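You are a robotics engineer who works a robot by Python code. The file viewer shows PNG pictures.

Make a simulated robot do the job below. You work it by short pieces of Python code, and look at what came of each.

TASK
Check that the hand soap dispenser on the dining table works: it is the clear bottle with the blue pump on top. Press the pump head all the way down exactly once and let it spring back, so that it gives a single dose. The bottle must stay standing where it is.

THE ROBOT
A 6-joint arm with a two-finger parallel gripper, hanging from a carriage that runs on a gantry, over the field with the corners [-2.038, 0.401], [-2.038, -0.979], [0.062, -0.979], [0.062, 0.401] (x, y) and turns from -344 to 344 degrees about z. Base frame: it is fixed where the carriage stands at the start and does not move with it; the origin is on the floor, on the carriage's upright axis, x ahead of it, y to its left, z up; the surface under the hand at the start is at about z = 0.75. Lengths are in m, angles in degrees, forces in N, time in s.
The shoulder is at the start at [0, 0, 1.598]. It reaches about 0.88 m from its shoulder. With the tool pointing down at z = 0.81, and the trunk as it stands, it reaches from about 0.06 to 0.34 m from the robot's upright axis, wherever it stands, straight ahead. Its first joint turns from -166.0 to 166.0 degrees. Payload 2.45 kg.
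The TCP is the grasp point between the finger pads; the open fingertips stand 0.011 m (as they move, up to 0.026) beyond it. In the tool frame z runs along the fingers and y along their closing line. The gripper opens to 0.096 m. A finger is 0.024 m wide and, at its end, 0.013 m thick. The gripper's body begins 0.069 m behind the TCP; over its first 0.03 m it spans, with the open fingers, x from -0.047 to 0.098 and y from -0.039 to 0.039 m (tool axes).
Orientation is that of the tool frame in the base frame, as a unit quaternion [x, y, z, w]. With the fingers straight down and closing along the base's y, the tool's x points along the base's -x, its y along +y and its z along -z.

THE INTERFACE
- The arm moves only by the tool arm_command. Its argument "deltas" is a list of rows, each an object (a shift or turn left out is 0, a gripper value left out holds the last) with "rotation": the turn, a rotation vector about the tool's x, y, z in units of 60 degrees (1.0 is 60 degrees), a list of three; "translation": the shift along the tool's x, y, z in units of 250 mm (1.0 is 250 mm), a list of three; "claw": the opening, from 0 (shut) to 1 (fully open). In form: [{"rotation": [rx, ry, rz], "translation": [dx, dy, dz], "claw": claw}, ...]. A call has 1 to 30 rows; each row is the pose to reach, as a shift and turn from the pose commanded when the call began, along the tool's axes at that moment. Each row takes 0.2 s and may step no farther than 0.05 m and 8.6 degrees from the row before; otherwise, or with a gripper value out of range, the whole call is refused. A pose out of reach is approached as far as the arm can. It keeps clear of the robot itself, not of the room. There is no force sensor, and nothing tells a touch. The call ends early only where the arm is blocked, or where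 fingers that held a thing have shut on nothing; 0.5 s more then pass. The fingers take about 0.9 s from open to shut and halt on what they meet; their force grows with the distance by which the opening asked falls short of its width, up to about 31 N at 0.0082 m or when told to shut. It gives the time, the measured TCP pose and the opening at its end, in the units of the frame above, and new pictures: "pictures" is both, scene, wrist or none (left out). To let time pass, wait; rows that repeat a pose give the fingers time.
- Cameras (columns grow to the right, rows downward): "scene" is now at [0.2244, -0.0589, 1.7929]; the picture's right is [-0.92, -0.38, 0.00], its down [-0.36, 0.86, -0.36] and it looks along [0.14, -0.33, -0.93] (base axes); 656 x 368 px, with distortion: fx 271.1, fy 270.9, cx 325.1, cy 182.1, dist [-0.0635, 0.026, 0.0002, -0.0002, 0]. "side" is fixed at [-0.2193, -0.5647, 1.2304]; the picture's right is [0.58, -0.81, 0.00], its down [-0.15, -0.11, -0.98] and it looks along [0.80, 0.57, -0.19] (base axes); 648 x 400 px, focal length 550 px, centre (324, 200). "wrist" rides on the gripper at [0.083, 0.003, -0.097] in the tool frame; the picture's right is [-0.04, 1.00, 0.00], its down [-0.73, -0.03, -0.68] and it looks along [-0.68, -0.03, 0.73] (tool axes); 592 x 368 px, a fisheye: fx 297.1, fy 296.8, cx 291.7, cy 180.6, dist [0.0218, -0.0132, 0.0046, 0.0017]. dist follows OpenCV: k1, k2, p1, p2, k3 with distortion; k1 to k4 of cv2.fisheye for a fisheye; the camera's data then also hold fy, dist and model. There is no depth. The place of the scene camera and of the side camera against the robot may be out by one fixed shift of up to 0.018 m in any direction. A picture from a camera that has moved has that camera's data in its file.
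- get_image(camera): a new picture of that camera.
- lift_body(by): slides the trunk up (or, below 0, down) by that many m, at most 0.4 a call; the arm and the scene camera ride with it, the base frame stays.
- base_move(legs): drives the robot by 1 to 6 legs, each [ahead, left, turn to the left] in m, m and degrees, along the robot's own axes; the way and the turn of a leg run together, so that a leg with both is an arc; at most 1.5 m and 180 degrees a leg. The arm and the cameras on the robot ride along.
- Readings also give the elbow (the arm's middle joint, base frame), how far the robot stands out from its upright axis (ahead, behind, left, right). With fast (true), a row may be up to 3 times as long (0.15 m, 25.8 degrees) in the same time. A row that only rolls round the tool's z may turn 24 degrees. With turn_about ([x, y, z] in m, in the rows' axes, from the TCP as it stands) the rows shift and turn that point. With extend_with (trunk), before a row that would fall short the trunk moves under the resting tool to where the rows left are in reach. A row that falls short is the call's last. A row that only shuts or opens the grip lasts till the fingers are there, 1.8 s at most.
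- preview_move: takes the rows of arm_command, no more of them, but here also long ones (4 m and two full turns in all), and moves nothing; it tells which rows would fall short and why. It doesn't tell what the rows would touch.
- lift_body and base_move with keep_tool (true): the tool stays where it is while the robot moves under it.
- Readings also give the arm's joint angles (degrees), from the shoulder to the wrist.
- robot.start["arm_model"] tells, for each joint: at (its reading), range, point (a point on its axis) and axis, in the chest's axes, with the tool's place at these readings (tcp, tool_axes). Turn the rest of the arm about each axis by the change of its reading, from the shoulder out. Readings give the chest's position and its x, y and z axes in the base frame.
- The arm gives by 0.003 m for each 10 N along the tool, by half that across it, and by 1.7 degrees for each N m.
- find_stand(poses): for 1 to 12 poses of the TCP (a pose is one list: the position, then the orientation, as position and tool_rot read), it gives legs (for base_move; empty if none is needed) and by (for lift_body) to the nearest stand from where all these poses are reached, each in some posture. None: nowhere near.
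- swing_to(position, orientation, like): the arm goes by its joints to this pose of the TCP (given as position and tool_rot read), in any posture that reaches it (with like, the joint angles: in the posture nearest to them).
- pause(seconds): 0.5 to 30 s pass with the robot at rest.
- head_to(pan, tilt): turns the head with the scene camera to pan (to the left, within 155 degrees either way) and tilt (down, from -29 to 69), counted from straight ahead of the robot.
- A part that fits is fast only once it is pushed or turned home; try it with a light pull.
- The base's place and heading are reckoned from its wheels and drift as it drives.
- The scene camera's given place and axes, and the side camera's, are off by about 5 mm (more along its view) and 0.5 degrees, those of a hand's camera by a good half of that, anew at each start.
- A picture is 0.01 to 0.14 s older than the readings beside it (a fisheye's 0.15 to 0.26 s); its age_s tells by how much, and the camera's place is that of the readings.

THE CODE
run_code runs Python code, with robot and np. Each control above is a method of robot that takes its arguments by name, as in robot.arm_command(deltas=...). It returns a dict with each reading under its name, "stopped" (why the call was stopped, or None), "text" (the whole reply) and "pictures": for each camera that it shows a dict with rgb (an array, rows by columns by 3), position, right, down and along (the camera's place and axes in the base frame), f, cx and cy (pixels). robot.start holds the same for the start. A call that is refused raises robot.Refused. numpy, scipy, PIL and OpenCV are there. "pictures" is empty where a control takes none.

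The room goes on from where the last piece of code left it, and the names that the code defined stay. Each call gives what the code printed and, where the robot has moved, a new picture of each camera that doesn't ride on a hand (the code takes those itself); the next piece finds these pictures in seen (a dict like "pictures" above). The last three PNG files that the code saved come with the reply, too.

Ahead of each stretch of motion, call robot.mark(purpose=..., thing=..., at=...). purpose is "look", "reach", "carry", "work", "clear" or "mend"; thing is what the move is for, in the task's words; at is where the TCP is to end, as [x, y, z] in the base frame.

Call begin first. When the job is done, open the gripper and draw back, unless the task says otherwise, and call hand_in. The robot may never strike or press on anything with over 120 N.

Request:
begin()

```text
The code runs in /workdir/runs/start0.
time_s: 0.0
position: [0.4182, -0.0689, 1.0006]
tool_rot: [0.0, 1.0, 0.0, 0.0]
opening: 0.0959
joint angles: [9.2, 13.9, 0.0, 75.2, 0.0, -89.1, -9.2]
elbow: [0.1179, -0.02, 1.2623]
trunk travel left (down, up): [-0.552, 0.05]
robot x, y, heading: [0.0009, 0.0026, 0.2]
stands out: [0.465, 0.094, 0.094, 0.137]
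chest position: [-0.0002, 0.0011, 1.599]
chest axes: [[1.0, 0.0, 0.0], [0.0, 1.0, 0.0], [0.0, 0.0, 1.0]]
head pan, tilt: [-67.5, 68.8]
at 0 s; pictures: scene, side
```

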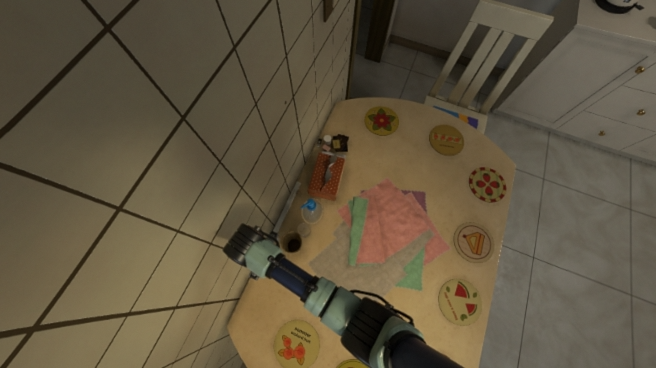

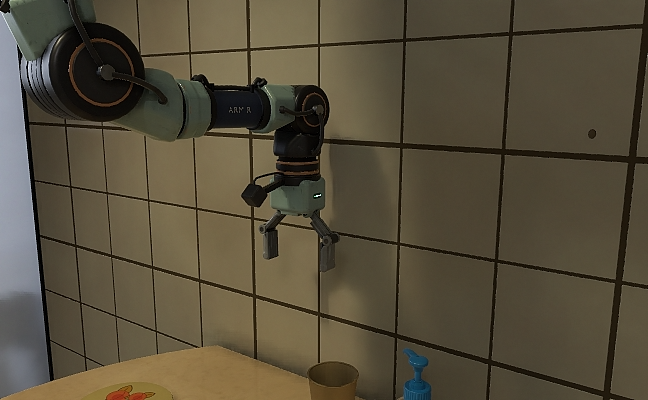

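```python
import cv2, json
from PIL import Image
print({k:v for k,v in robot.start.items() if k not in('pictures',)})
P={}
for c in ['scene','side','wrist']:
    r=robot.get_image(camera=c)
    p=r['pictures'][c]; P[c]=p
    print(c,{k:v for k,v in p.items() if k!='rgb'})
def crop(p,x0,y0,x1,y1,s,name):
    im=Image.fromarray(p['rgb']).crop((x0,y0,x1,y1)).resize(((x1-x0)*s,(y1-y0)*s),Image.BICUBIC); im.save(name)
crop(P['scene'],270,170,350,260,10,'a.png')
crop(P['side'],370,330,470,400,10,'b.png')
crop(P['wrist'],0,0,592,368,2,'c.png')
```

```text
{'stopped': None, 'text': 'time_s: 0.0\nposition: [0.4182, -0.0689, 1.0006]\ntool_rot: [0.0, 1.0, 0.0, 0.0]\nopening: 0.0959\njoint angles: [9.2, 13.9, 0.0, 75.2, 0.0, -89.1, -9.2]\nelbow: [0.1179, -0.02, 1.2623]\ntrunk travel left (down, up): [-0.552, 0.05]\nrobot x, y, heading: [0.0009, 0.0026, 0.2]\nstands out: [0.465, 0.094, 0.094, 0.137]\nchest position: [-0.0002, 0.0011, 1.599]\nchest axes: [[1.0, 0.0, 0.0], [0.0, 1.0, 0.0], [0.0, 0.0, 1.0]]\nhead pan, tilt: [-67.5, 68.8]', 'time_s': 0.0, 'position': [0.4182, -0.0689, 1.0006], 'tool_rot': [0.0, 1.0, 0.0, 0.0], 'opening': 0.0959, 'joint angles': [9.2, 13.9, 0.0, 75.2, 0.0, -89.1, -9.2], 'elbow': [0.1179, -0.02, 1.2623], 'trunk travel left (down, up)': [-0.552, 0.05], 'robot x, y, heading': [0.0009, 0.0026, 0.2], 'stands out': [0.465, 0.094, 0.094, 0.137], 'chest position': [-0.0002, 0.0011, 1.599], 'chest axes': [[1.0, 0.0, 0.0], [0.0, 1.0, 0.0], [0.0, 0.0, 1.0]], 'head pan, tilt': [-67.5, 68.8], 'arm_model': {'at': [9.16, 13.89, 0.0, 75.19, 0.0, -89.07, -9.16], 'range': [[-164.0, 164.0], [-66.0, 124.0], [0.0, 0.0], [2.0, 147.0], [-164.0, 164.0], [-115.0, 55.0], [-172.0, 172.0]], 'point': [[0.0, 0.0, 0.1009], [0.0, 0.0, 0.0], [0.0252, -0.0041, -0.1031], [0.1188, -0.0192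, -0.3349], [0.2143, -0.0345, -0.3729], [0.4183, -0.0674, -0.3763], [0.4183, -0.0674, -0.4463]], 'axis': [[0.0, 0.0, -1.0], [-0.1592, -0.9873, 0.0], [0.0, 0.0, 0.0], [-0.1592, -0.9873, 0.0], [0.9871, -0.1591, -0.0162], [-0.1592, -0.9873, 0.0001], [0.0001, -0.0001, -1.0]], 'slides': [False, False, False, False, False, False, False], 'tcp': [0.4183, -0.0675, -0.5979], 'tool_axes': [[-1.0, 0.0, -0.0001], [0.0, 1.0, -0.0001], [0.0001, -0.0001, -1.0]]}}
scene {'position': array([ 0.2244, -0.0589,  1.7929]), 'right': array([-0.9242, -0.3819,  0.    ]), 'down': array([-0.356 ,  0.8614, -0.3624]), 'along': array([ 0.1384, -0.3349, -0.932 ]), 'f': 271.1, 'cx': 325.1, 'cy': 182.1, 'fy': 270.9, 'dist': array([-0.0635,  0.026 ,  0.0002, -0.0002,  0.    ]), 'model': 'radial', 'age_s': 0.044}
side {'position': array([-0.2193, -0.5647,  1.2304]), 'right': array([ 0.581 , -0.8139,  0.    ]), 'down': array([-0.1533, -0.1094, -0.9821]), 'along': array([ 0.7993,  0.5706, -0.1884]), 'f': 549.5, 'cx': 324.0, 'cy': 200.0, 'age_s': 0.048}
wrist {'position': array([ 0.3347, -0.0649,  1.0984]), 'right': array([ 0.0408,  0.9992, -0.002 ]), 'down': array([ 0.7338, -0.0286,  0.6787]), 'along': array([ 0.6782, -0.0291, -0.7344]), 'f': 297.1, 'cx': 291.7, 'cy': 180.6, 'fy': 296.8, 'dist': array([ 0.0218, -0.0132,  0.0046,  0.0017]), 'model': 'fisheye', 'age_s': 0.227}
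at 0 s; pictures: a.png, b.png, c.png
```

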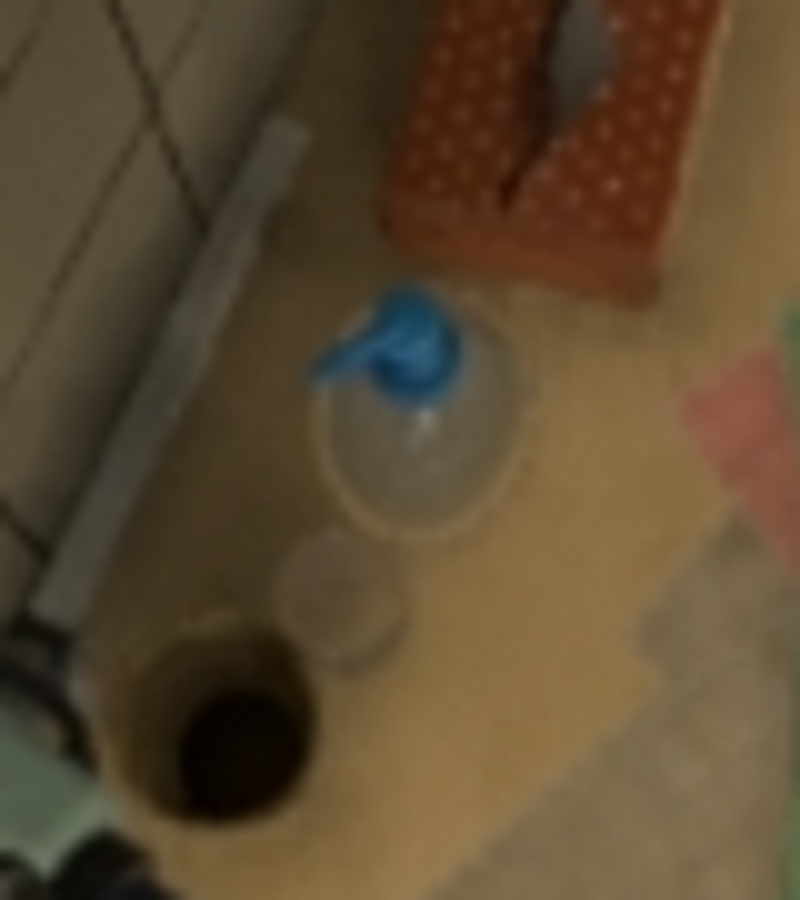

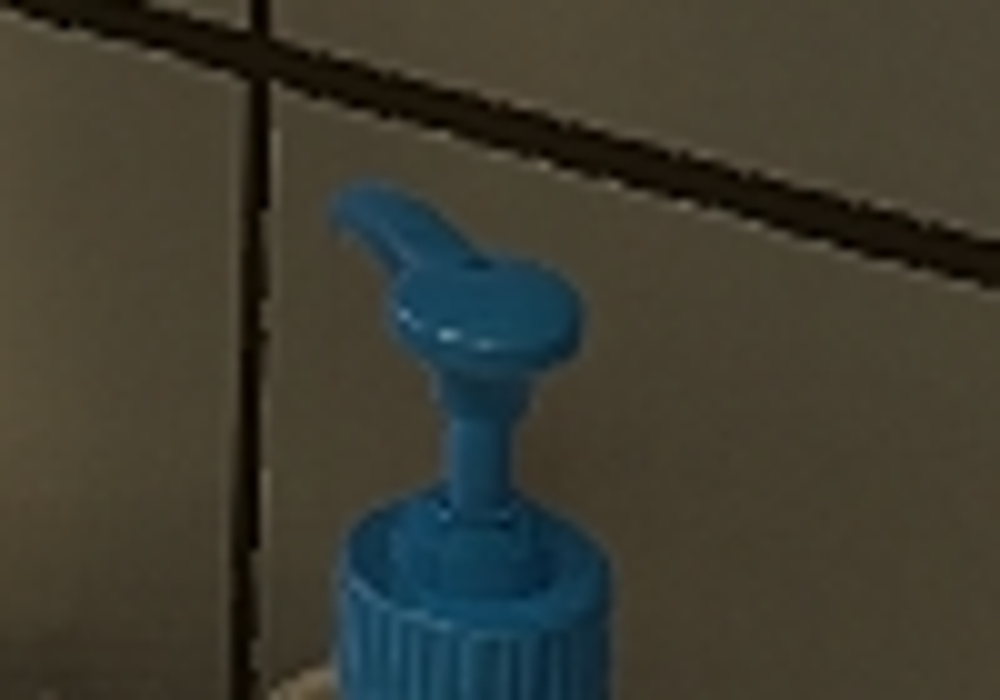

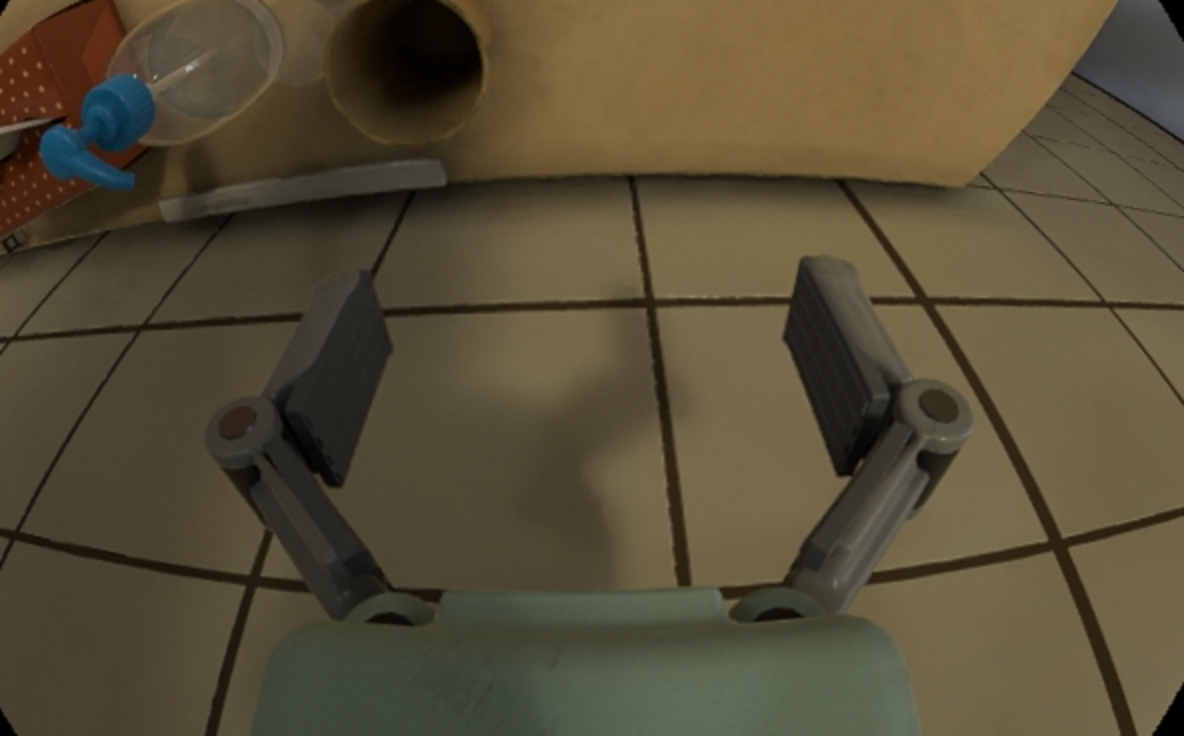

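```python
def ray(p,u,v):
    K=np.array([[p['f'],0,p['cx']],[0,p.get('fy',p['f']),p['cy']],[0,0,1]])
    pt=np.array([[[u,v]]],float)
    m=p.get('model')
    if m=='fisheye': n=cv2.fisheye.undistortPoints(pt,K,np.array(p['dist']))[0,0]
    elif m=='radial': n=cv2.undistortPoints(pt,K,np.array(p['dist']))[0,0]
    else: n=np.array([(u-p['cx'])/p['f'],(v-p['cy'])/p['f']])
    d=n[0]*np.array(p['right'])+n[1]*np.array(p['down'])+np.array(p['along'])
    return np.array(p['position']),d/np.linalg.norm(d)
def proj(p,X):
    X=np.atleast_2d(X)-np.array(p['position'])
    c=X@np.array([p['right'],p['down'],p['along']]).T
    K=np.array([[p['f'],0,p['cx']],[0,p.get('fy',p['f']),p['cy']],[0,0,1]])
    m=p.get('model')
    if m=='fisheye': return cv2.fisheye.projectPoints(c[None],np.zeros(3),np.zeros(3),K,np.array(p['dist']))[0][0]
    return cv2.projectPoints(c,np.zeros(3),np.zeros(3),K,np.array(p['dist']) if m=='radial' else np.zeros(5))[0][:,0]
def tri(rs):
    A=np.zeros((3,3));b=np.zeros(3)
    for o,d in rs:
        M=np.eye(3)-np.outer(d,d);A+=M;b+=M@o
    X=np.linalg.solve(A,b)
    return X.round(4),[round(float(np.linalg.norm(np.cross(X-o,d))),4) for o,d in rs]
crop(P['wrist'],0,0,160,110,8,'c.png')
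rs=[ray(P['scene'],310.3,201.5),ray(P['side'],418.2,359.8),ray(P['wrist'],29,76)]
print(tri(rs),tri(rs[:2]),tri(rs[1:]),tri(rs[::2]))
rs=[ray(P['scene'],300.8,207.3),ray(P['side'],404,349.8),ray(P['wrist'],65,91)]
print(tri(rs),tri(rs[:2]),tri(rs[1:]),tri(rs[::2]))
print(proj(P['side'],[[0.4182,-0.0689+s*0.054,1.0006-0.011] for s in(-1,1)]))
print(proj(P['wrist'],[[0.4182+a,-0.0689+s*0.048,1.0006-0.011] for s in(-1,1) for a in (-.012,.012)]))
crop(P['side'],240,170,360,290,8,'b.png')
```

```text
(array([ 0.3762, -0.2911,  0.9049]), [0.0017, 0.0055, 0.0048]) (array([ 0.3743, -0.2906,  0.9029]), [0.0032, 0.0032]) (array([ 0.3768, -0.2898,  0.9047]), [0.0051, 0.0051]) (array([ 0.3775, -0.2919,  0.9081]), [0.0022, 0.0022])
(array([ 0.3994, -0.2599,  0.9002]), [0.0029, 0.0059, 0.0055]) (array([ 0.3964, -0.2598,  0.899 ]), [0.0036, 0.0036]) (array([ 0.4007, -0.2579,  0.8999]), [0.0054, 0.0054]) (array([ 0.4011, -0.2616,  0.9023]), [0.0031, 0.0031])
[[331.35821038 261.57308591]
 [275.22982288 249.73052198]]
[[185.31247576 137.30600408]
 [197.54066534 176.12241054]
 [396.46140401 130.30652587]
 [387.98963367 170.55024382]]
at 0 s; pictures: c.png, b.png
```

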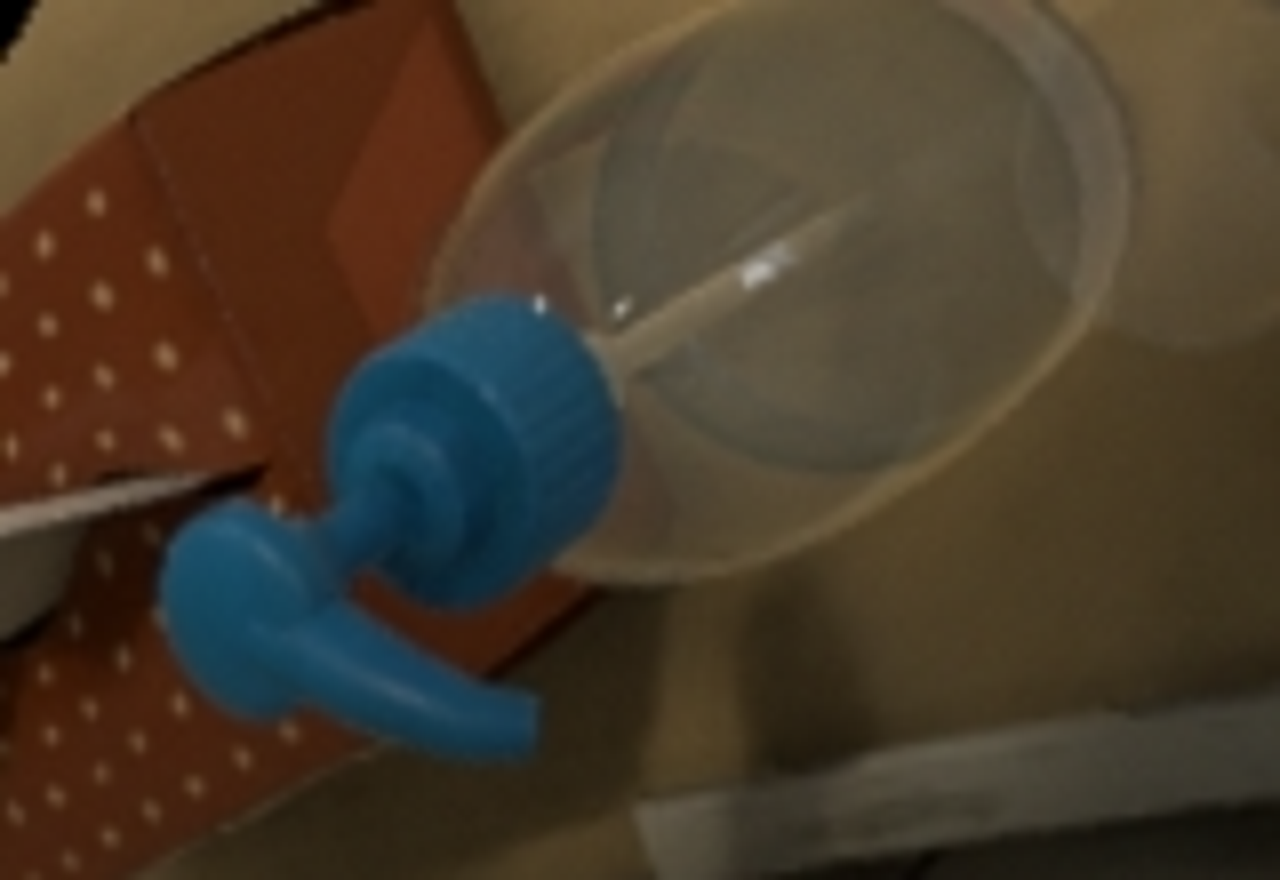

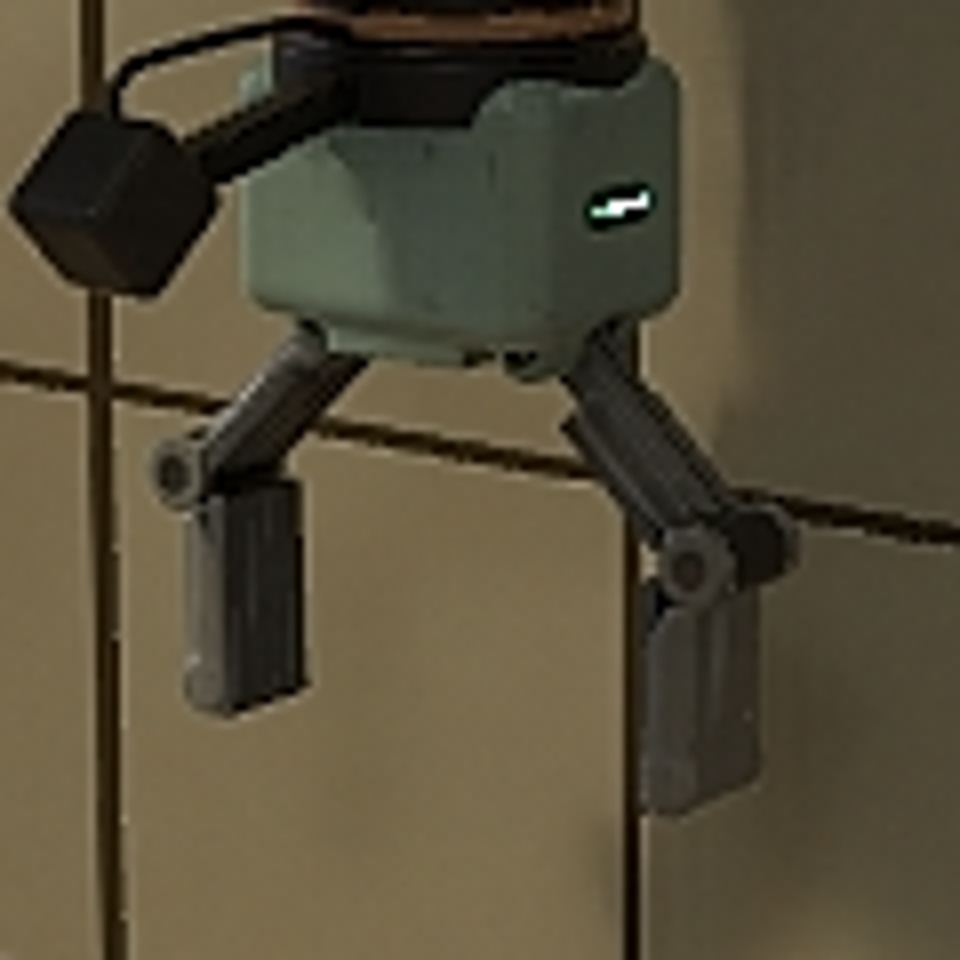

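```python
from scipy.spatial.transform import Rotation as Rot
S=dict(P['side']); sh=(4.5*S['right']-7.1*S['down'])*0.835/549.5
print(sh); S['position']=S['position']+sh
rs=[ray(P['scene'],310.3,201.5),ray(S,418.2,359.3),ray(P['wrist'],28,75.5)]
print(tri(rs),tri(rs[1:]))
print('collar top',tri([ray(S,417.0,380.5),ray(P['wrist'],49.5,61)]))
print('nozzle',tri([ray(S,404,350.5),ray(P['wrist'],65,90)]))
q=[0,1,0,0]
print(robot.find_stand(poses=[[0.379,-0.293,z]+q for z in(0.99,0.94,0.90,0.89)]))
def rows_to(cur,quat,pts,claws=None):
    R=Rot.from_quat(quat).as_matrix(); out=[]
    for i,p in enumerate(pts):
        d={'translation':(R.T@(np.array(p)-cur)/0.25).tolist()}
        if claws is not None: d['claw']=float(claws[i])
        out.append(d)
    return out
cur=np.array(robot.start['position'])
print(robot.preview_move(deltas=rows_to(cur,q,[[0.379,-0.293,0.98],[0.379,-0.293,0.94],[0.379,-0.293,0.90]]))['text'])
# cup rim
print('cup',tri([ray(S,333,373),ray(P['wrist'],204,33)]))
```

```text
[ 0.00562684 -0.00438517  0.01059578]
(array([ 0.3773, -0.2912,  0.9116]), [0.0025, 0.0022, 0.0019]) (array([ 0.3793, -0.291 ,  0.9113]), [0.0013, 0.0013])
collar top (array([ 0.3798, -0.2897,  0.8813]), [0.0018, 0.0018])
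nozzle (array([ 0.4031, -0.2592,  0.9051]), [0.0009, 0.0009])
{'stopped': None, 'text': 'legs: [[0.0617, -0.15, 0.0]]\nby: -0.1', 'legs': [[0.0617, -0.15, 0.0]], 'by': -0.1, 'pictures': {}}
would fall short: row 3 (row 3: the arm is stretched; short by 0.018 m and 0.0 degrees; the last pose is in reach with the trunk moved by -0.1 m; with extend_with the robot looks for a place from which the rows are in reach)
cup (array([ 0.3962, -0.1468,  0.8398]), [0.0027, 0.0027])
at 0 s; pictures: scene, side
```

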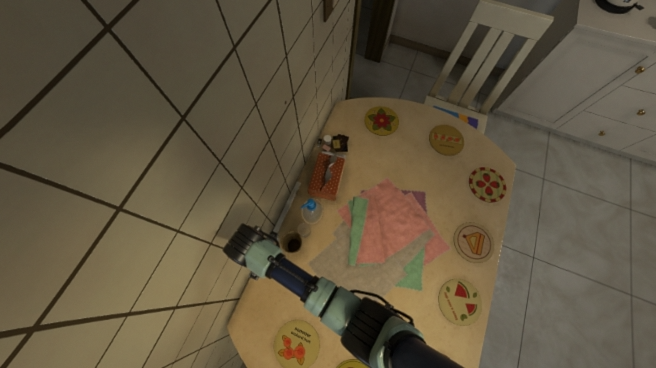

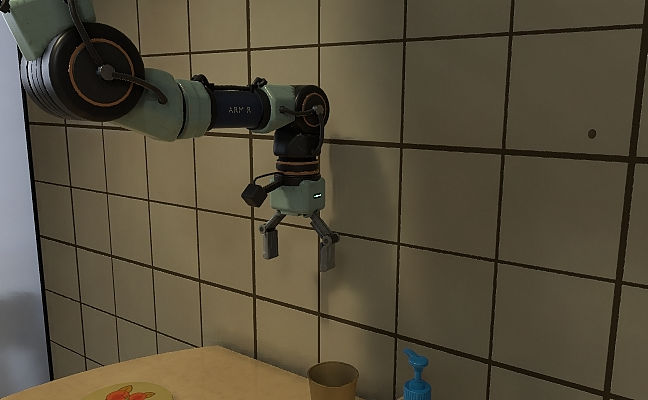

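```python
tgt=np.array([0.379,-0.291,0.975])
robot.mark(purpose='reach',thing='pump head of the hand soap dispenser',at=tgt.tolist())
r=robot.lift_body(by=-0.1,keep_tool=True); print(r['text'])
cur=np.array(r['position'])
if r['stopped'] is None and cur[2]>0.985:
    n=9
    s=[(1-np.cos(np.pi*(i+1)/n))/2 for i in range(n)]
    pts=[cur+(tgt-cur)*a for a in s]
    r=robot.arm_command(deltas=rows_to(cur,r['tool_rot'],pts,[max(0,1-(i+1)/6) for i in range(n)]),pictures='none'); print(r['text'])
    P1={c:robot.get_image(camera=c)['pictures'][c] for c in['side','wrist','scene']}
    crop(P1['side'],370,290,470,400,9,'a.png')
    crop(P1['wrist'],0,0,592,368,2,'b.png')
    crop(P1['wrist'],230,30,360,160,8,'c.png')
```

```text
time_s: 2.1
position: [0.4185, -0.0675, 1.002]
tool_rot: [0.0, 1.0, 0.0, 0.0]
opening: 0.0959
joint angles: [9.2, 14.3, 0.0, 93.5, 0.0, -107.7, -9.2]
elbow: [0.1229, -0.0213, 1.1648]
trunk travel left (down, up): [-0.452, 0.15]
robot x, y, heading: [0.0009, 0.0026, 0.2]
stands out: [0.465, 0.094, 0.094, 0.137]
chest position: [-0.0006, -0.0002, 1.498]
chest axes: [[1.0, 0.0, 0.0], [0.0, 1.0, 0.0], [0.0, 0.0, 1.0]]
head pan, tilt: [-67.5, 68.8]
time_s: 4.3
position: [0.3792, -0.2889, 0.9715]
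tool_rot: [-0.001, 1.0, -0.002, -0.002]
opening: 0.0
joint angles: [37.3, 22.7, 0.0, 75.5, -0.2, -98.2, -37.4]
elbow: [0.1356, -0.1025, 1.1861]
joints allow a turn about the tool's z of: [210.0, -130.0]
trunk travel left (down, up): [-0.452, 0.15]
robot x, y, heading: [0.0009, 0.0026, 0.2]
stands out: [0.432, 0.096, 0.096, 0.341]
chest position: [-0.0006, -0.0002, 1.498]
chest axes: [[1.0, 0.0, 0.0001], [0.0, 1.0, 0.0], [-0.0001, 0.0, 1.0]]
head pan, tilt: [-67.5, 68.8]
at 4 s; pictures: scene, side, a.png, b.png, c.png
```

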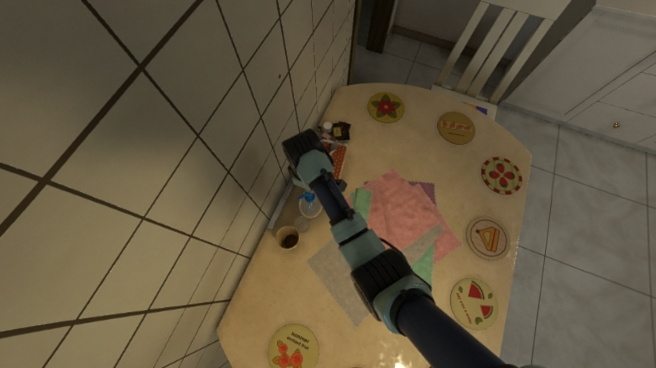

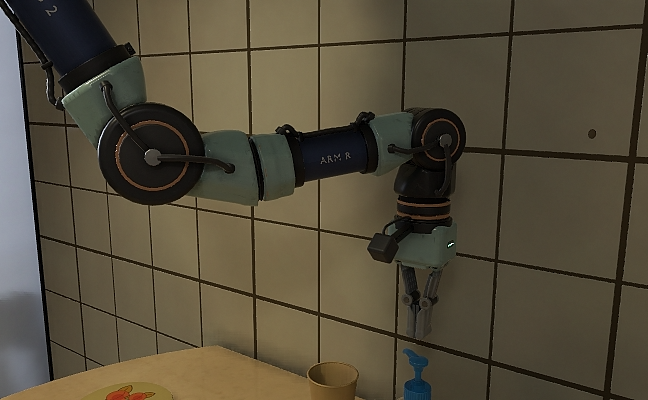

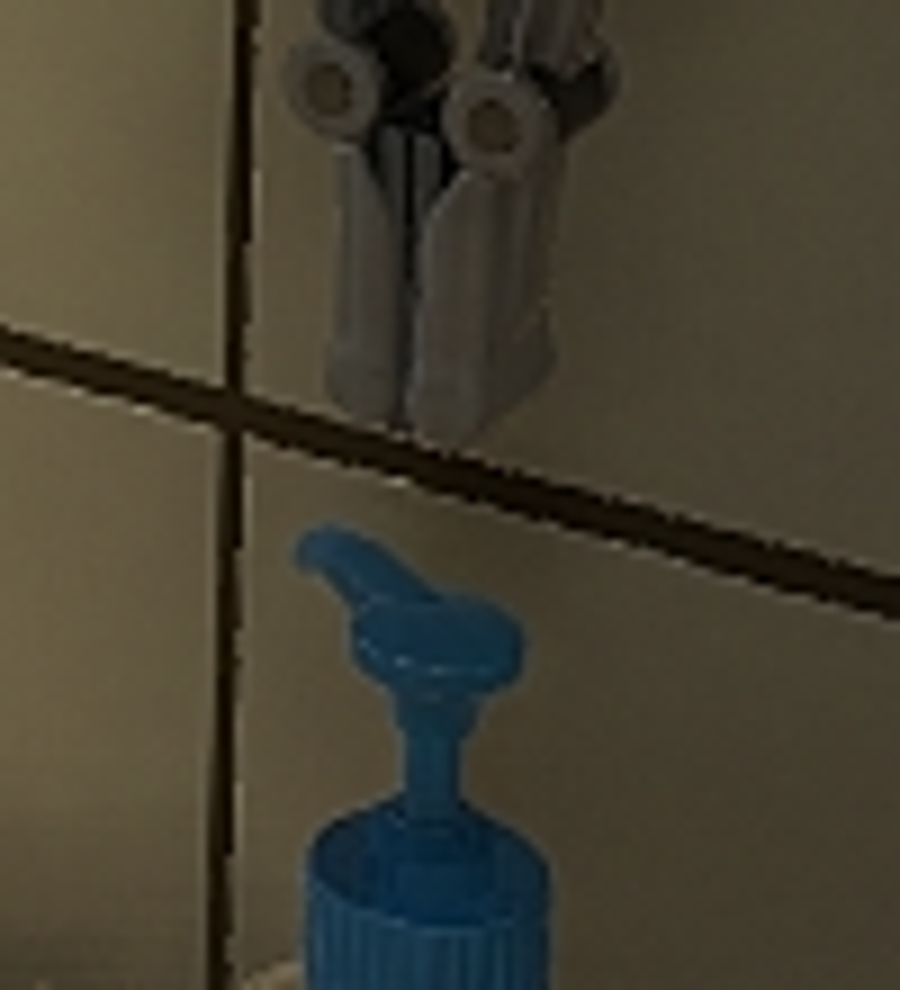

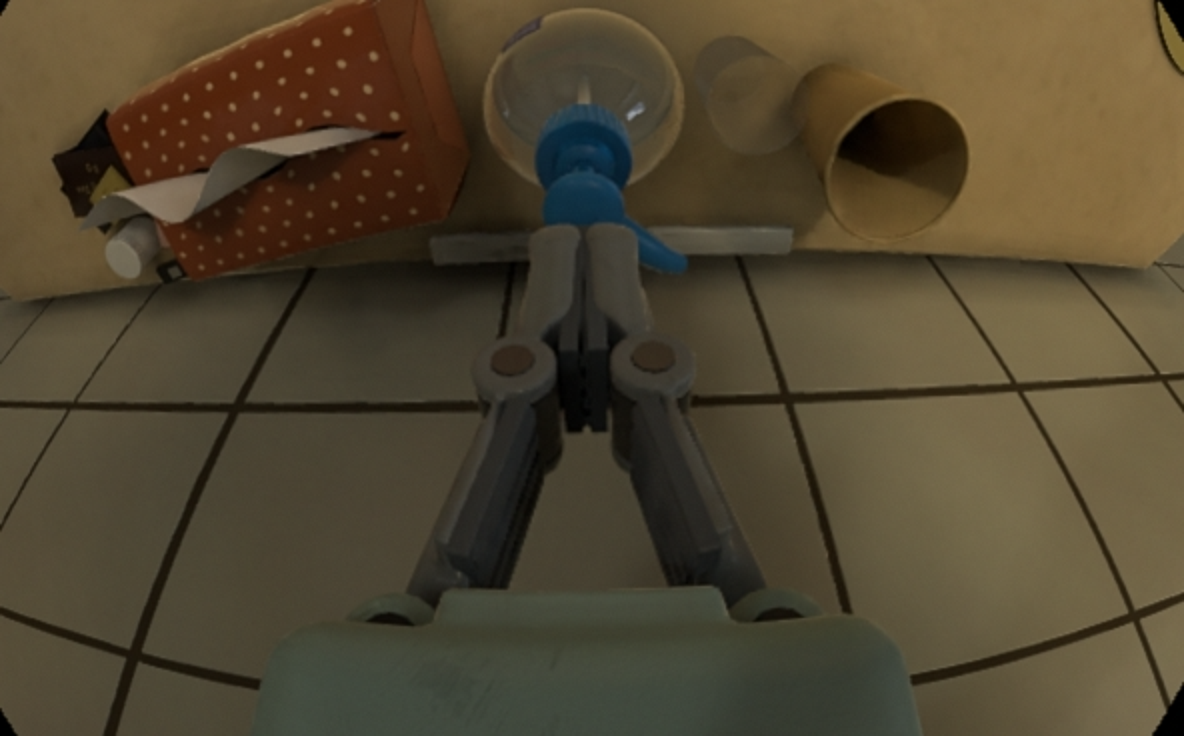

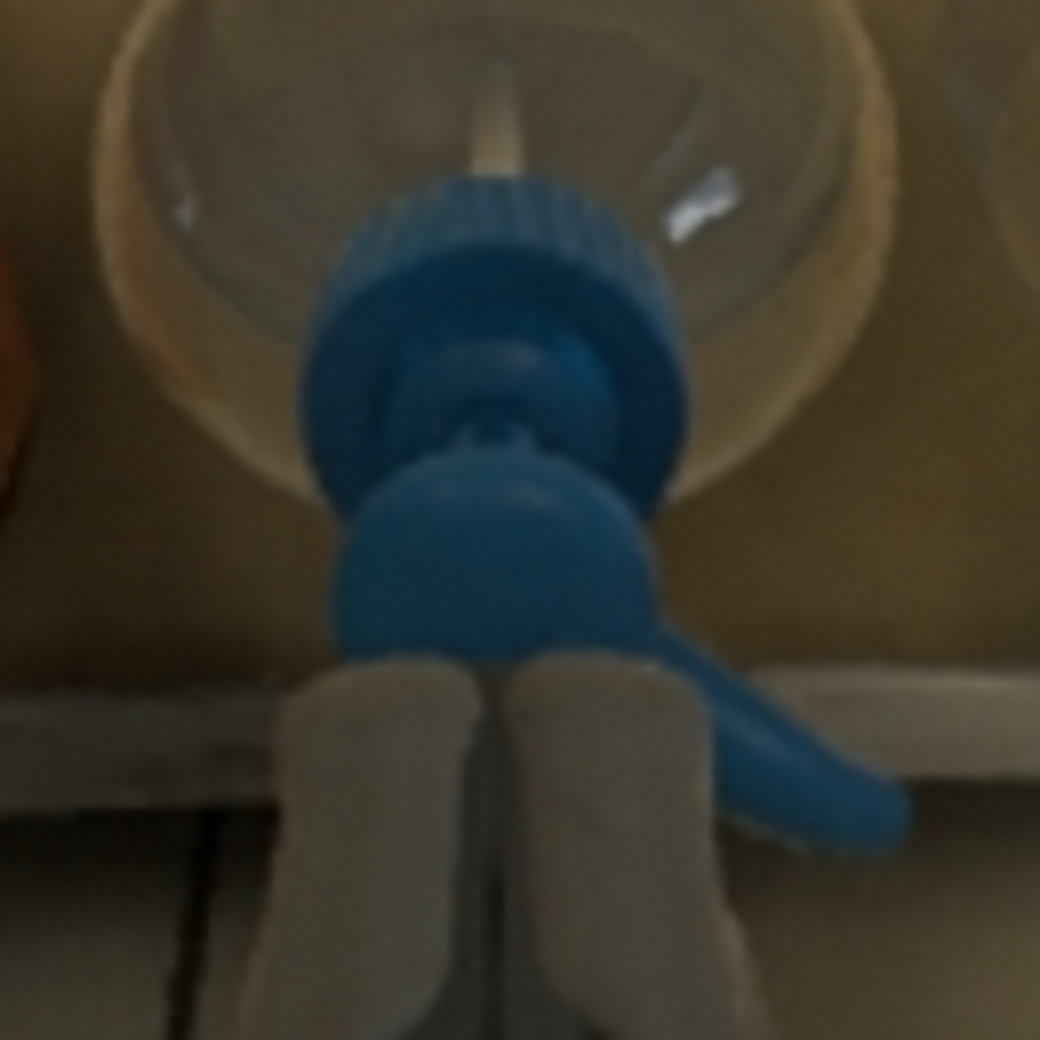

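```python
pos=np.array(r['position']); R=Rot.from_quat(r['tool_rot']).as_matrix()
tip=pos+R@[0,0,0.026]
print('tip',tip,proj(S,tip),proj(P1['wrist'],[pos+R@[0.012,y,0.026] for y in(-.013,0,.013)]))
W=P1['wrist']; print(W['position'])
d=proj(P['side'],tip)[0]-[418.4,332.3]; S2=dict(P['side']); dep=(tip-S2['position'])@S2['along']
S2['position']=S2['position']+(d[0]*S2['right']+d[1]*S2['down'])*dep/549.5
print(d,dep)
head=[ray(S2,418.2,359.5),ray(W,230+495/8-.5,30+605/8-.5),ray(P['wrist'],28,75.5)]
print('head',tri(head),tri(head[:2]),tri(head[1:]))
col=[ray(S2,417.1,385.6),ray(W,230+495/8-.5,30+418/8-.5),ray(P['wrist'],52.5,59.5)]
print('collar',tri(col),tri(col[:2]),tri(col[1:]))
H=tri(head)[0]
for z in np.arange(0.915,0.865,-0.005): print(round(z,3),((proj(S2,[H[0],H[1],z])[0]+.5-[370,290])*9).round())
```

```text
tip [ 0.3790961  -0.2890041   0.94550042] [[416.82693134 334.48281778]] [[265.83627613 117.23230819]
 [293.03136161 116.13645452]
 [320.31742197 115.37355493]]
[ 0.2955 -0.2865  1.0688]
[ 3.87854879 -6.41800381] 0.689285167093106
head (array([ 0.379 , -0.2905,  0.9099]), [0.0008, 0.001, 0.0005]) (array([ 0.3803, -0.29  ,  0.9086]), [0.0006, 0.0006]) (array([ 0.3789, -0.2903,  0.9108]), [0.0006, 0.0006])
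collar (array([ 0.3797, -0.2903,  0.8735]), [0.001, 0.0009, 0.0004]) (array([ 0.3804, -0.29  ,  0.8726]), [0.0008, 0.0008]) (array([ 0.3799, -0.2906,  0.8741]), [0.0004, 0.0004])
0.915 [442. 592.]
0.91 [441. 625.]
0.905 [440. 658.]
0.9 [439. 691.]
0.895 [438. 723.]
0.89 [437. 756.]
0.885 [436. 789.]
0.88 [434. 821.]
0.875 [433. 854.]
0.87 [432. 886.]
0.865 [431. 918.]
at 4 s; pictures: none, as the robot has not moved
```

```python
xy=[0.3797,-0.2898]
robot.mark(purpose='work',thing='pump head of the hand soap dispenser',at=xy+[0.917])
zs=[0.962,0.950,0.941,0.935,0.930,0.925,0.921,0.917]
r=robot.arm_command(deltas=rows_to(pos,q,[xy+[z] for z in zs]),pictures='none'); print(r['text'],r['stopped'])
P2={c:robot.get_image(camera=c)['pictures'][c] for c in['side','wrist']}
crop(P2['side'],370,290,470,400,9,'a.png')
crop(P2['wrist'],0,0,592,368,2,'b.png')
crop(P2['wrist'],230,30,380,190,7,'c.png')
```

```text
time_s: 6.2
position: [0.3808, -0.2922, 0.9248]
tool_rot: [-0.001, 1.0, -0.001, 0.001]
opening: 0.0
joint angles: [37.5, 23.7, 0.0, 65.0, -0.1, -88.6, -37.6]
elbow: [0.1367, -0.1059, 1.1893]
joints allow a turn about the tool's z of: [210.0, -130.0]
trunk travel left (down, up): [-0.452, 0.15]
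robot x, y, heading: [0.0009, 0.0026, 0.2]
stands out: [0.433, 0.096, 0.096, 0.345]
chest position: [-0.0002, -0.0002, 1.4983]
chest axes: [[1.0, 0.0001, 0.0006], [-0.0001, 1.0, -0.0001], [-0.0006, 0.0001, 1.0]]
head pan, tilt: [-67.5, 68.8] None
at 7 s; pictures: scene, side, a.png, b.png, c.png
```

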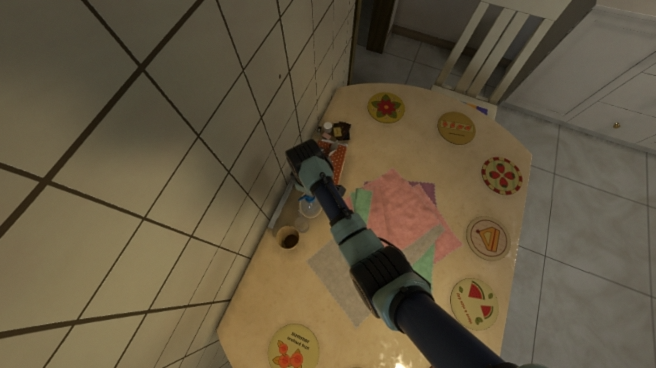

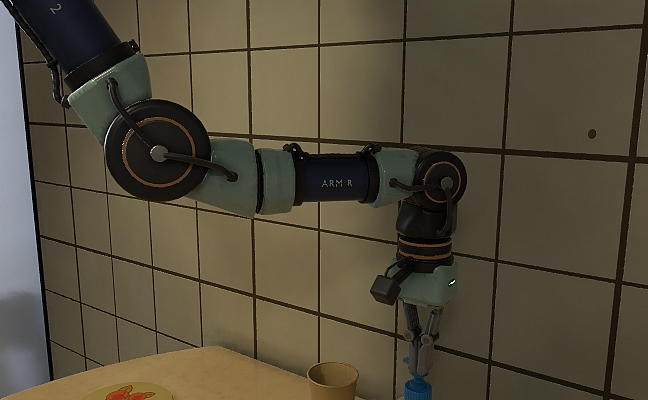

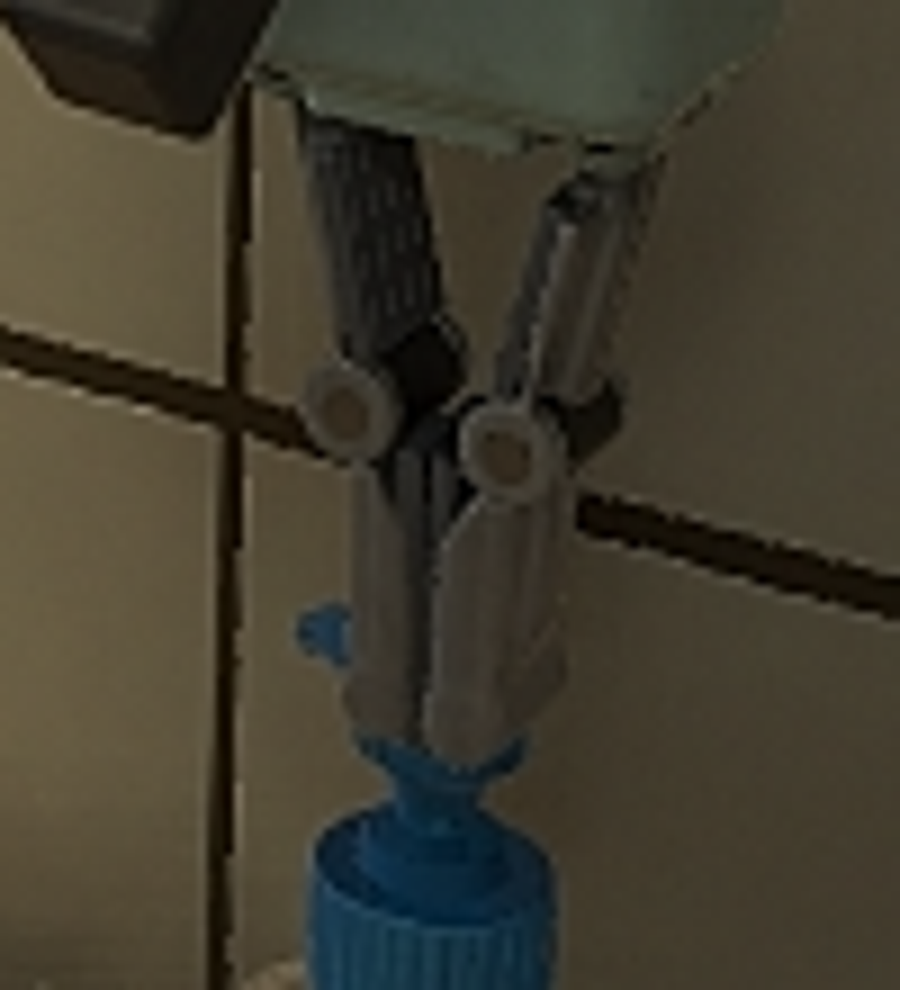

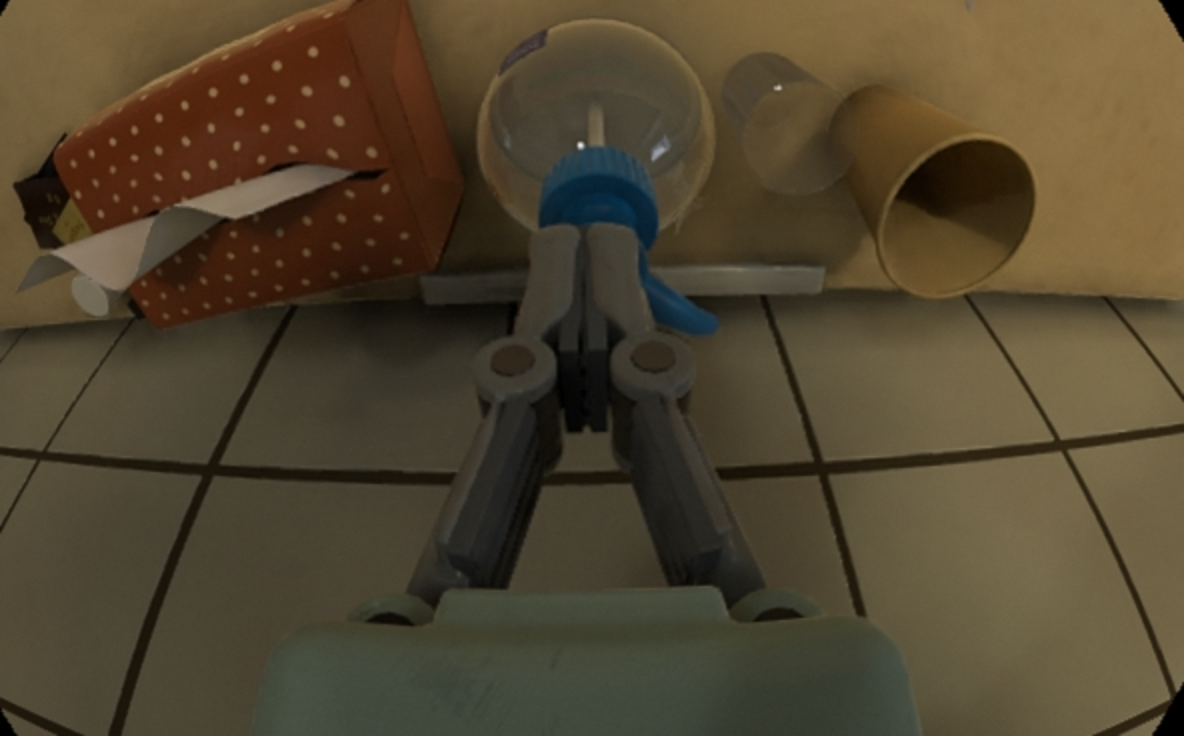

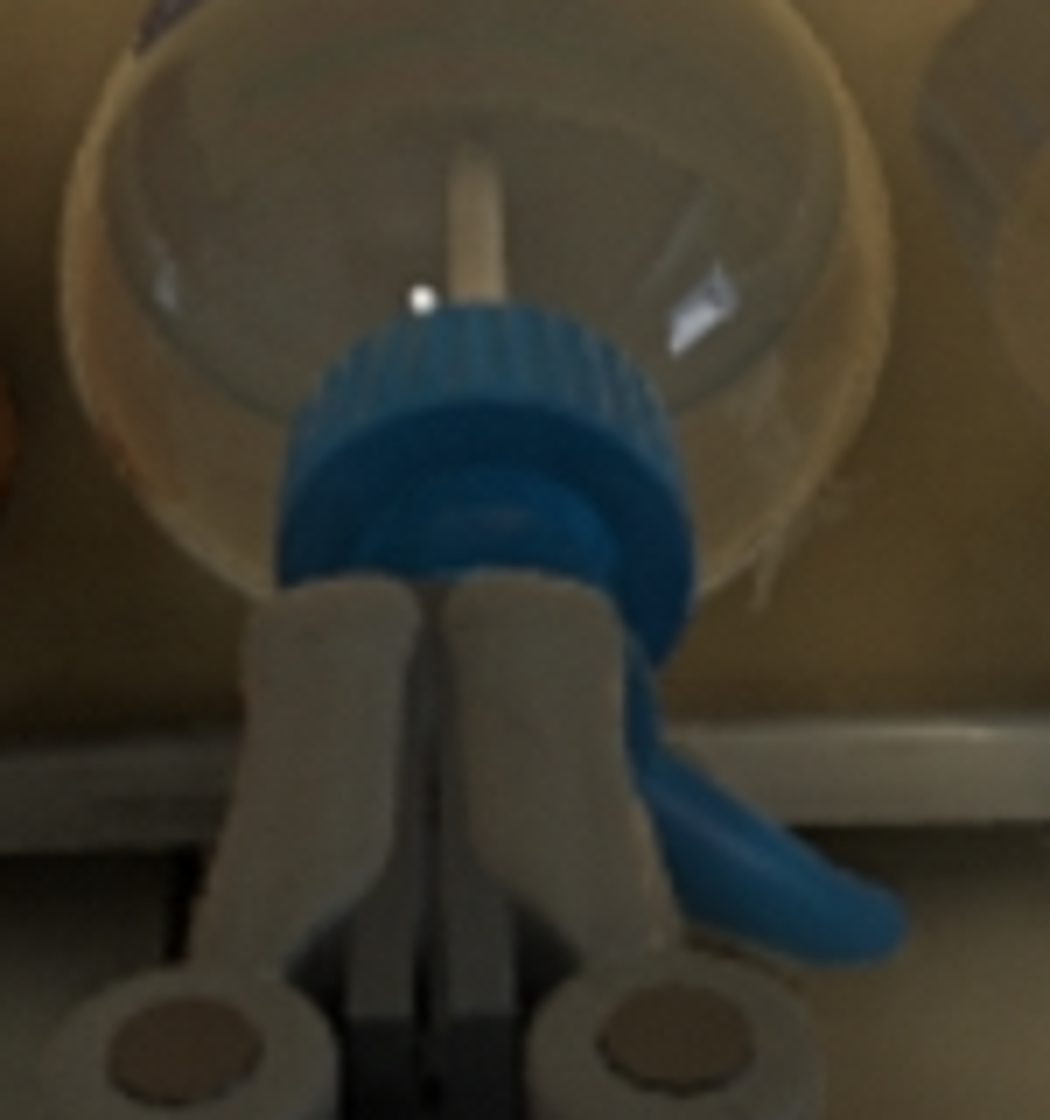

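```python
robot.mark(purpose='work',thing='pump head of the hand soap dispenser',at=[0.380,-0.291,0.921])
r=robot.arm_command(deltas=rows_to(np.zeros(3),q,[[-0.0002,0.0004,-0.003],[-0.0004,0.0007,-0.005]]),pictures='none'); print(r['text'],r['stopped'])
P3={c:robot.get_image(camera=c)['pictures'][c] for c in['side','wrist']}
def strip(ps,name):
    Image.fromarray(np.hstack([cv2.resize(np.clip(p['rgb'][335:400,395:440]*1.8,0,255).astype(np.uint8),None,fx=11,fy=11,interpolation=cv2.INTER_CUBIC) for p in ps])).save(name)
strip([P1['side'],P2['side'],P3['side']],'a.png')
crop(P3['wrist'],230,30,380,190,7,'c.png')
def noz(p):
    a=p['rgb'][342:374,400:407].astype(float); w=np.clip(a[...,2]-a[...,0],0,None)
    return (w.sum(1)@np.arange(342,374))/w.sum()
print([noz(p['side']) for p in(P,P1,P2,P3)])
```

```text
time_s: 7.2
position: [0.3828, -0.2925, 0.9252]
tool_rot: [-0.001, 1.0, -0.001, 0.001]
opening: 0.0
joint angles: [37.5, 23.8, 0.0, 64.8, -0.1, -88.5, -37.6]
elbow: [0.1407, -0.1048, 1.1905]
joints allow a turn about the tool's z of: [210.0, -130.0]
trunk travel left (down, up): [-0.452, 0.15]
robot x, y, heading: [0.0009, 0.0026, 0.2]
stands out: [0.434, 0.096, 0.096, 0.345]
chest position: [-0.0001, -0.0003, 1.4983]
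chest axes: [[1.0, 0.0, 0.0008], [0.0, 1.0, -0.0002], [-0.0008, 0.0002, 1.0]]
head pan, tilt: [-67.5, 68.8] None
[np.float64(350.68374816983896), np.float64(350.6904231625835), np.float64(359.71223021582733), np.float64(359.73214285714283)]
at 8 s; pictures: scene, side, a.png, c.png
```

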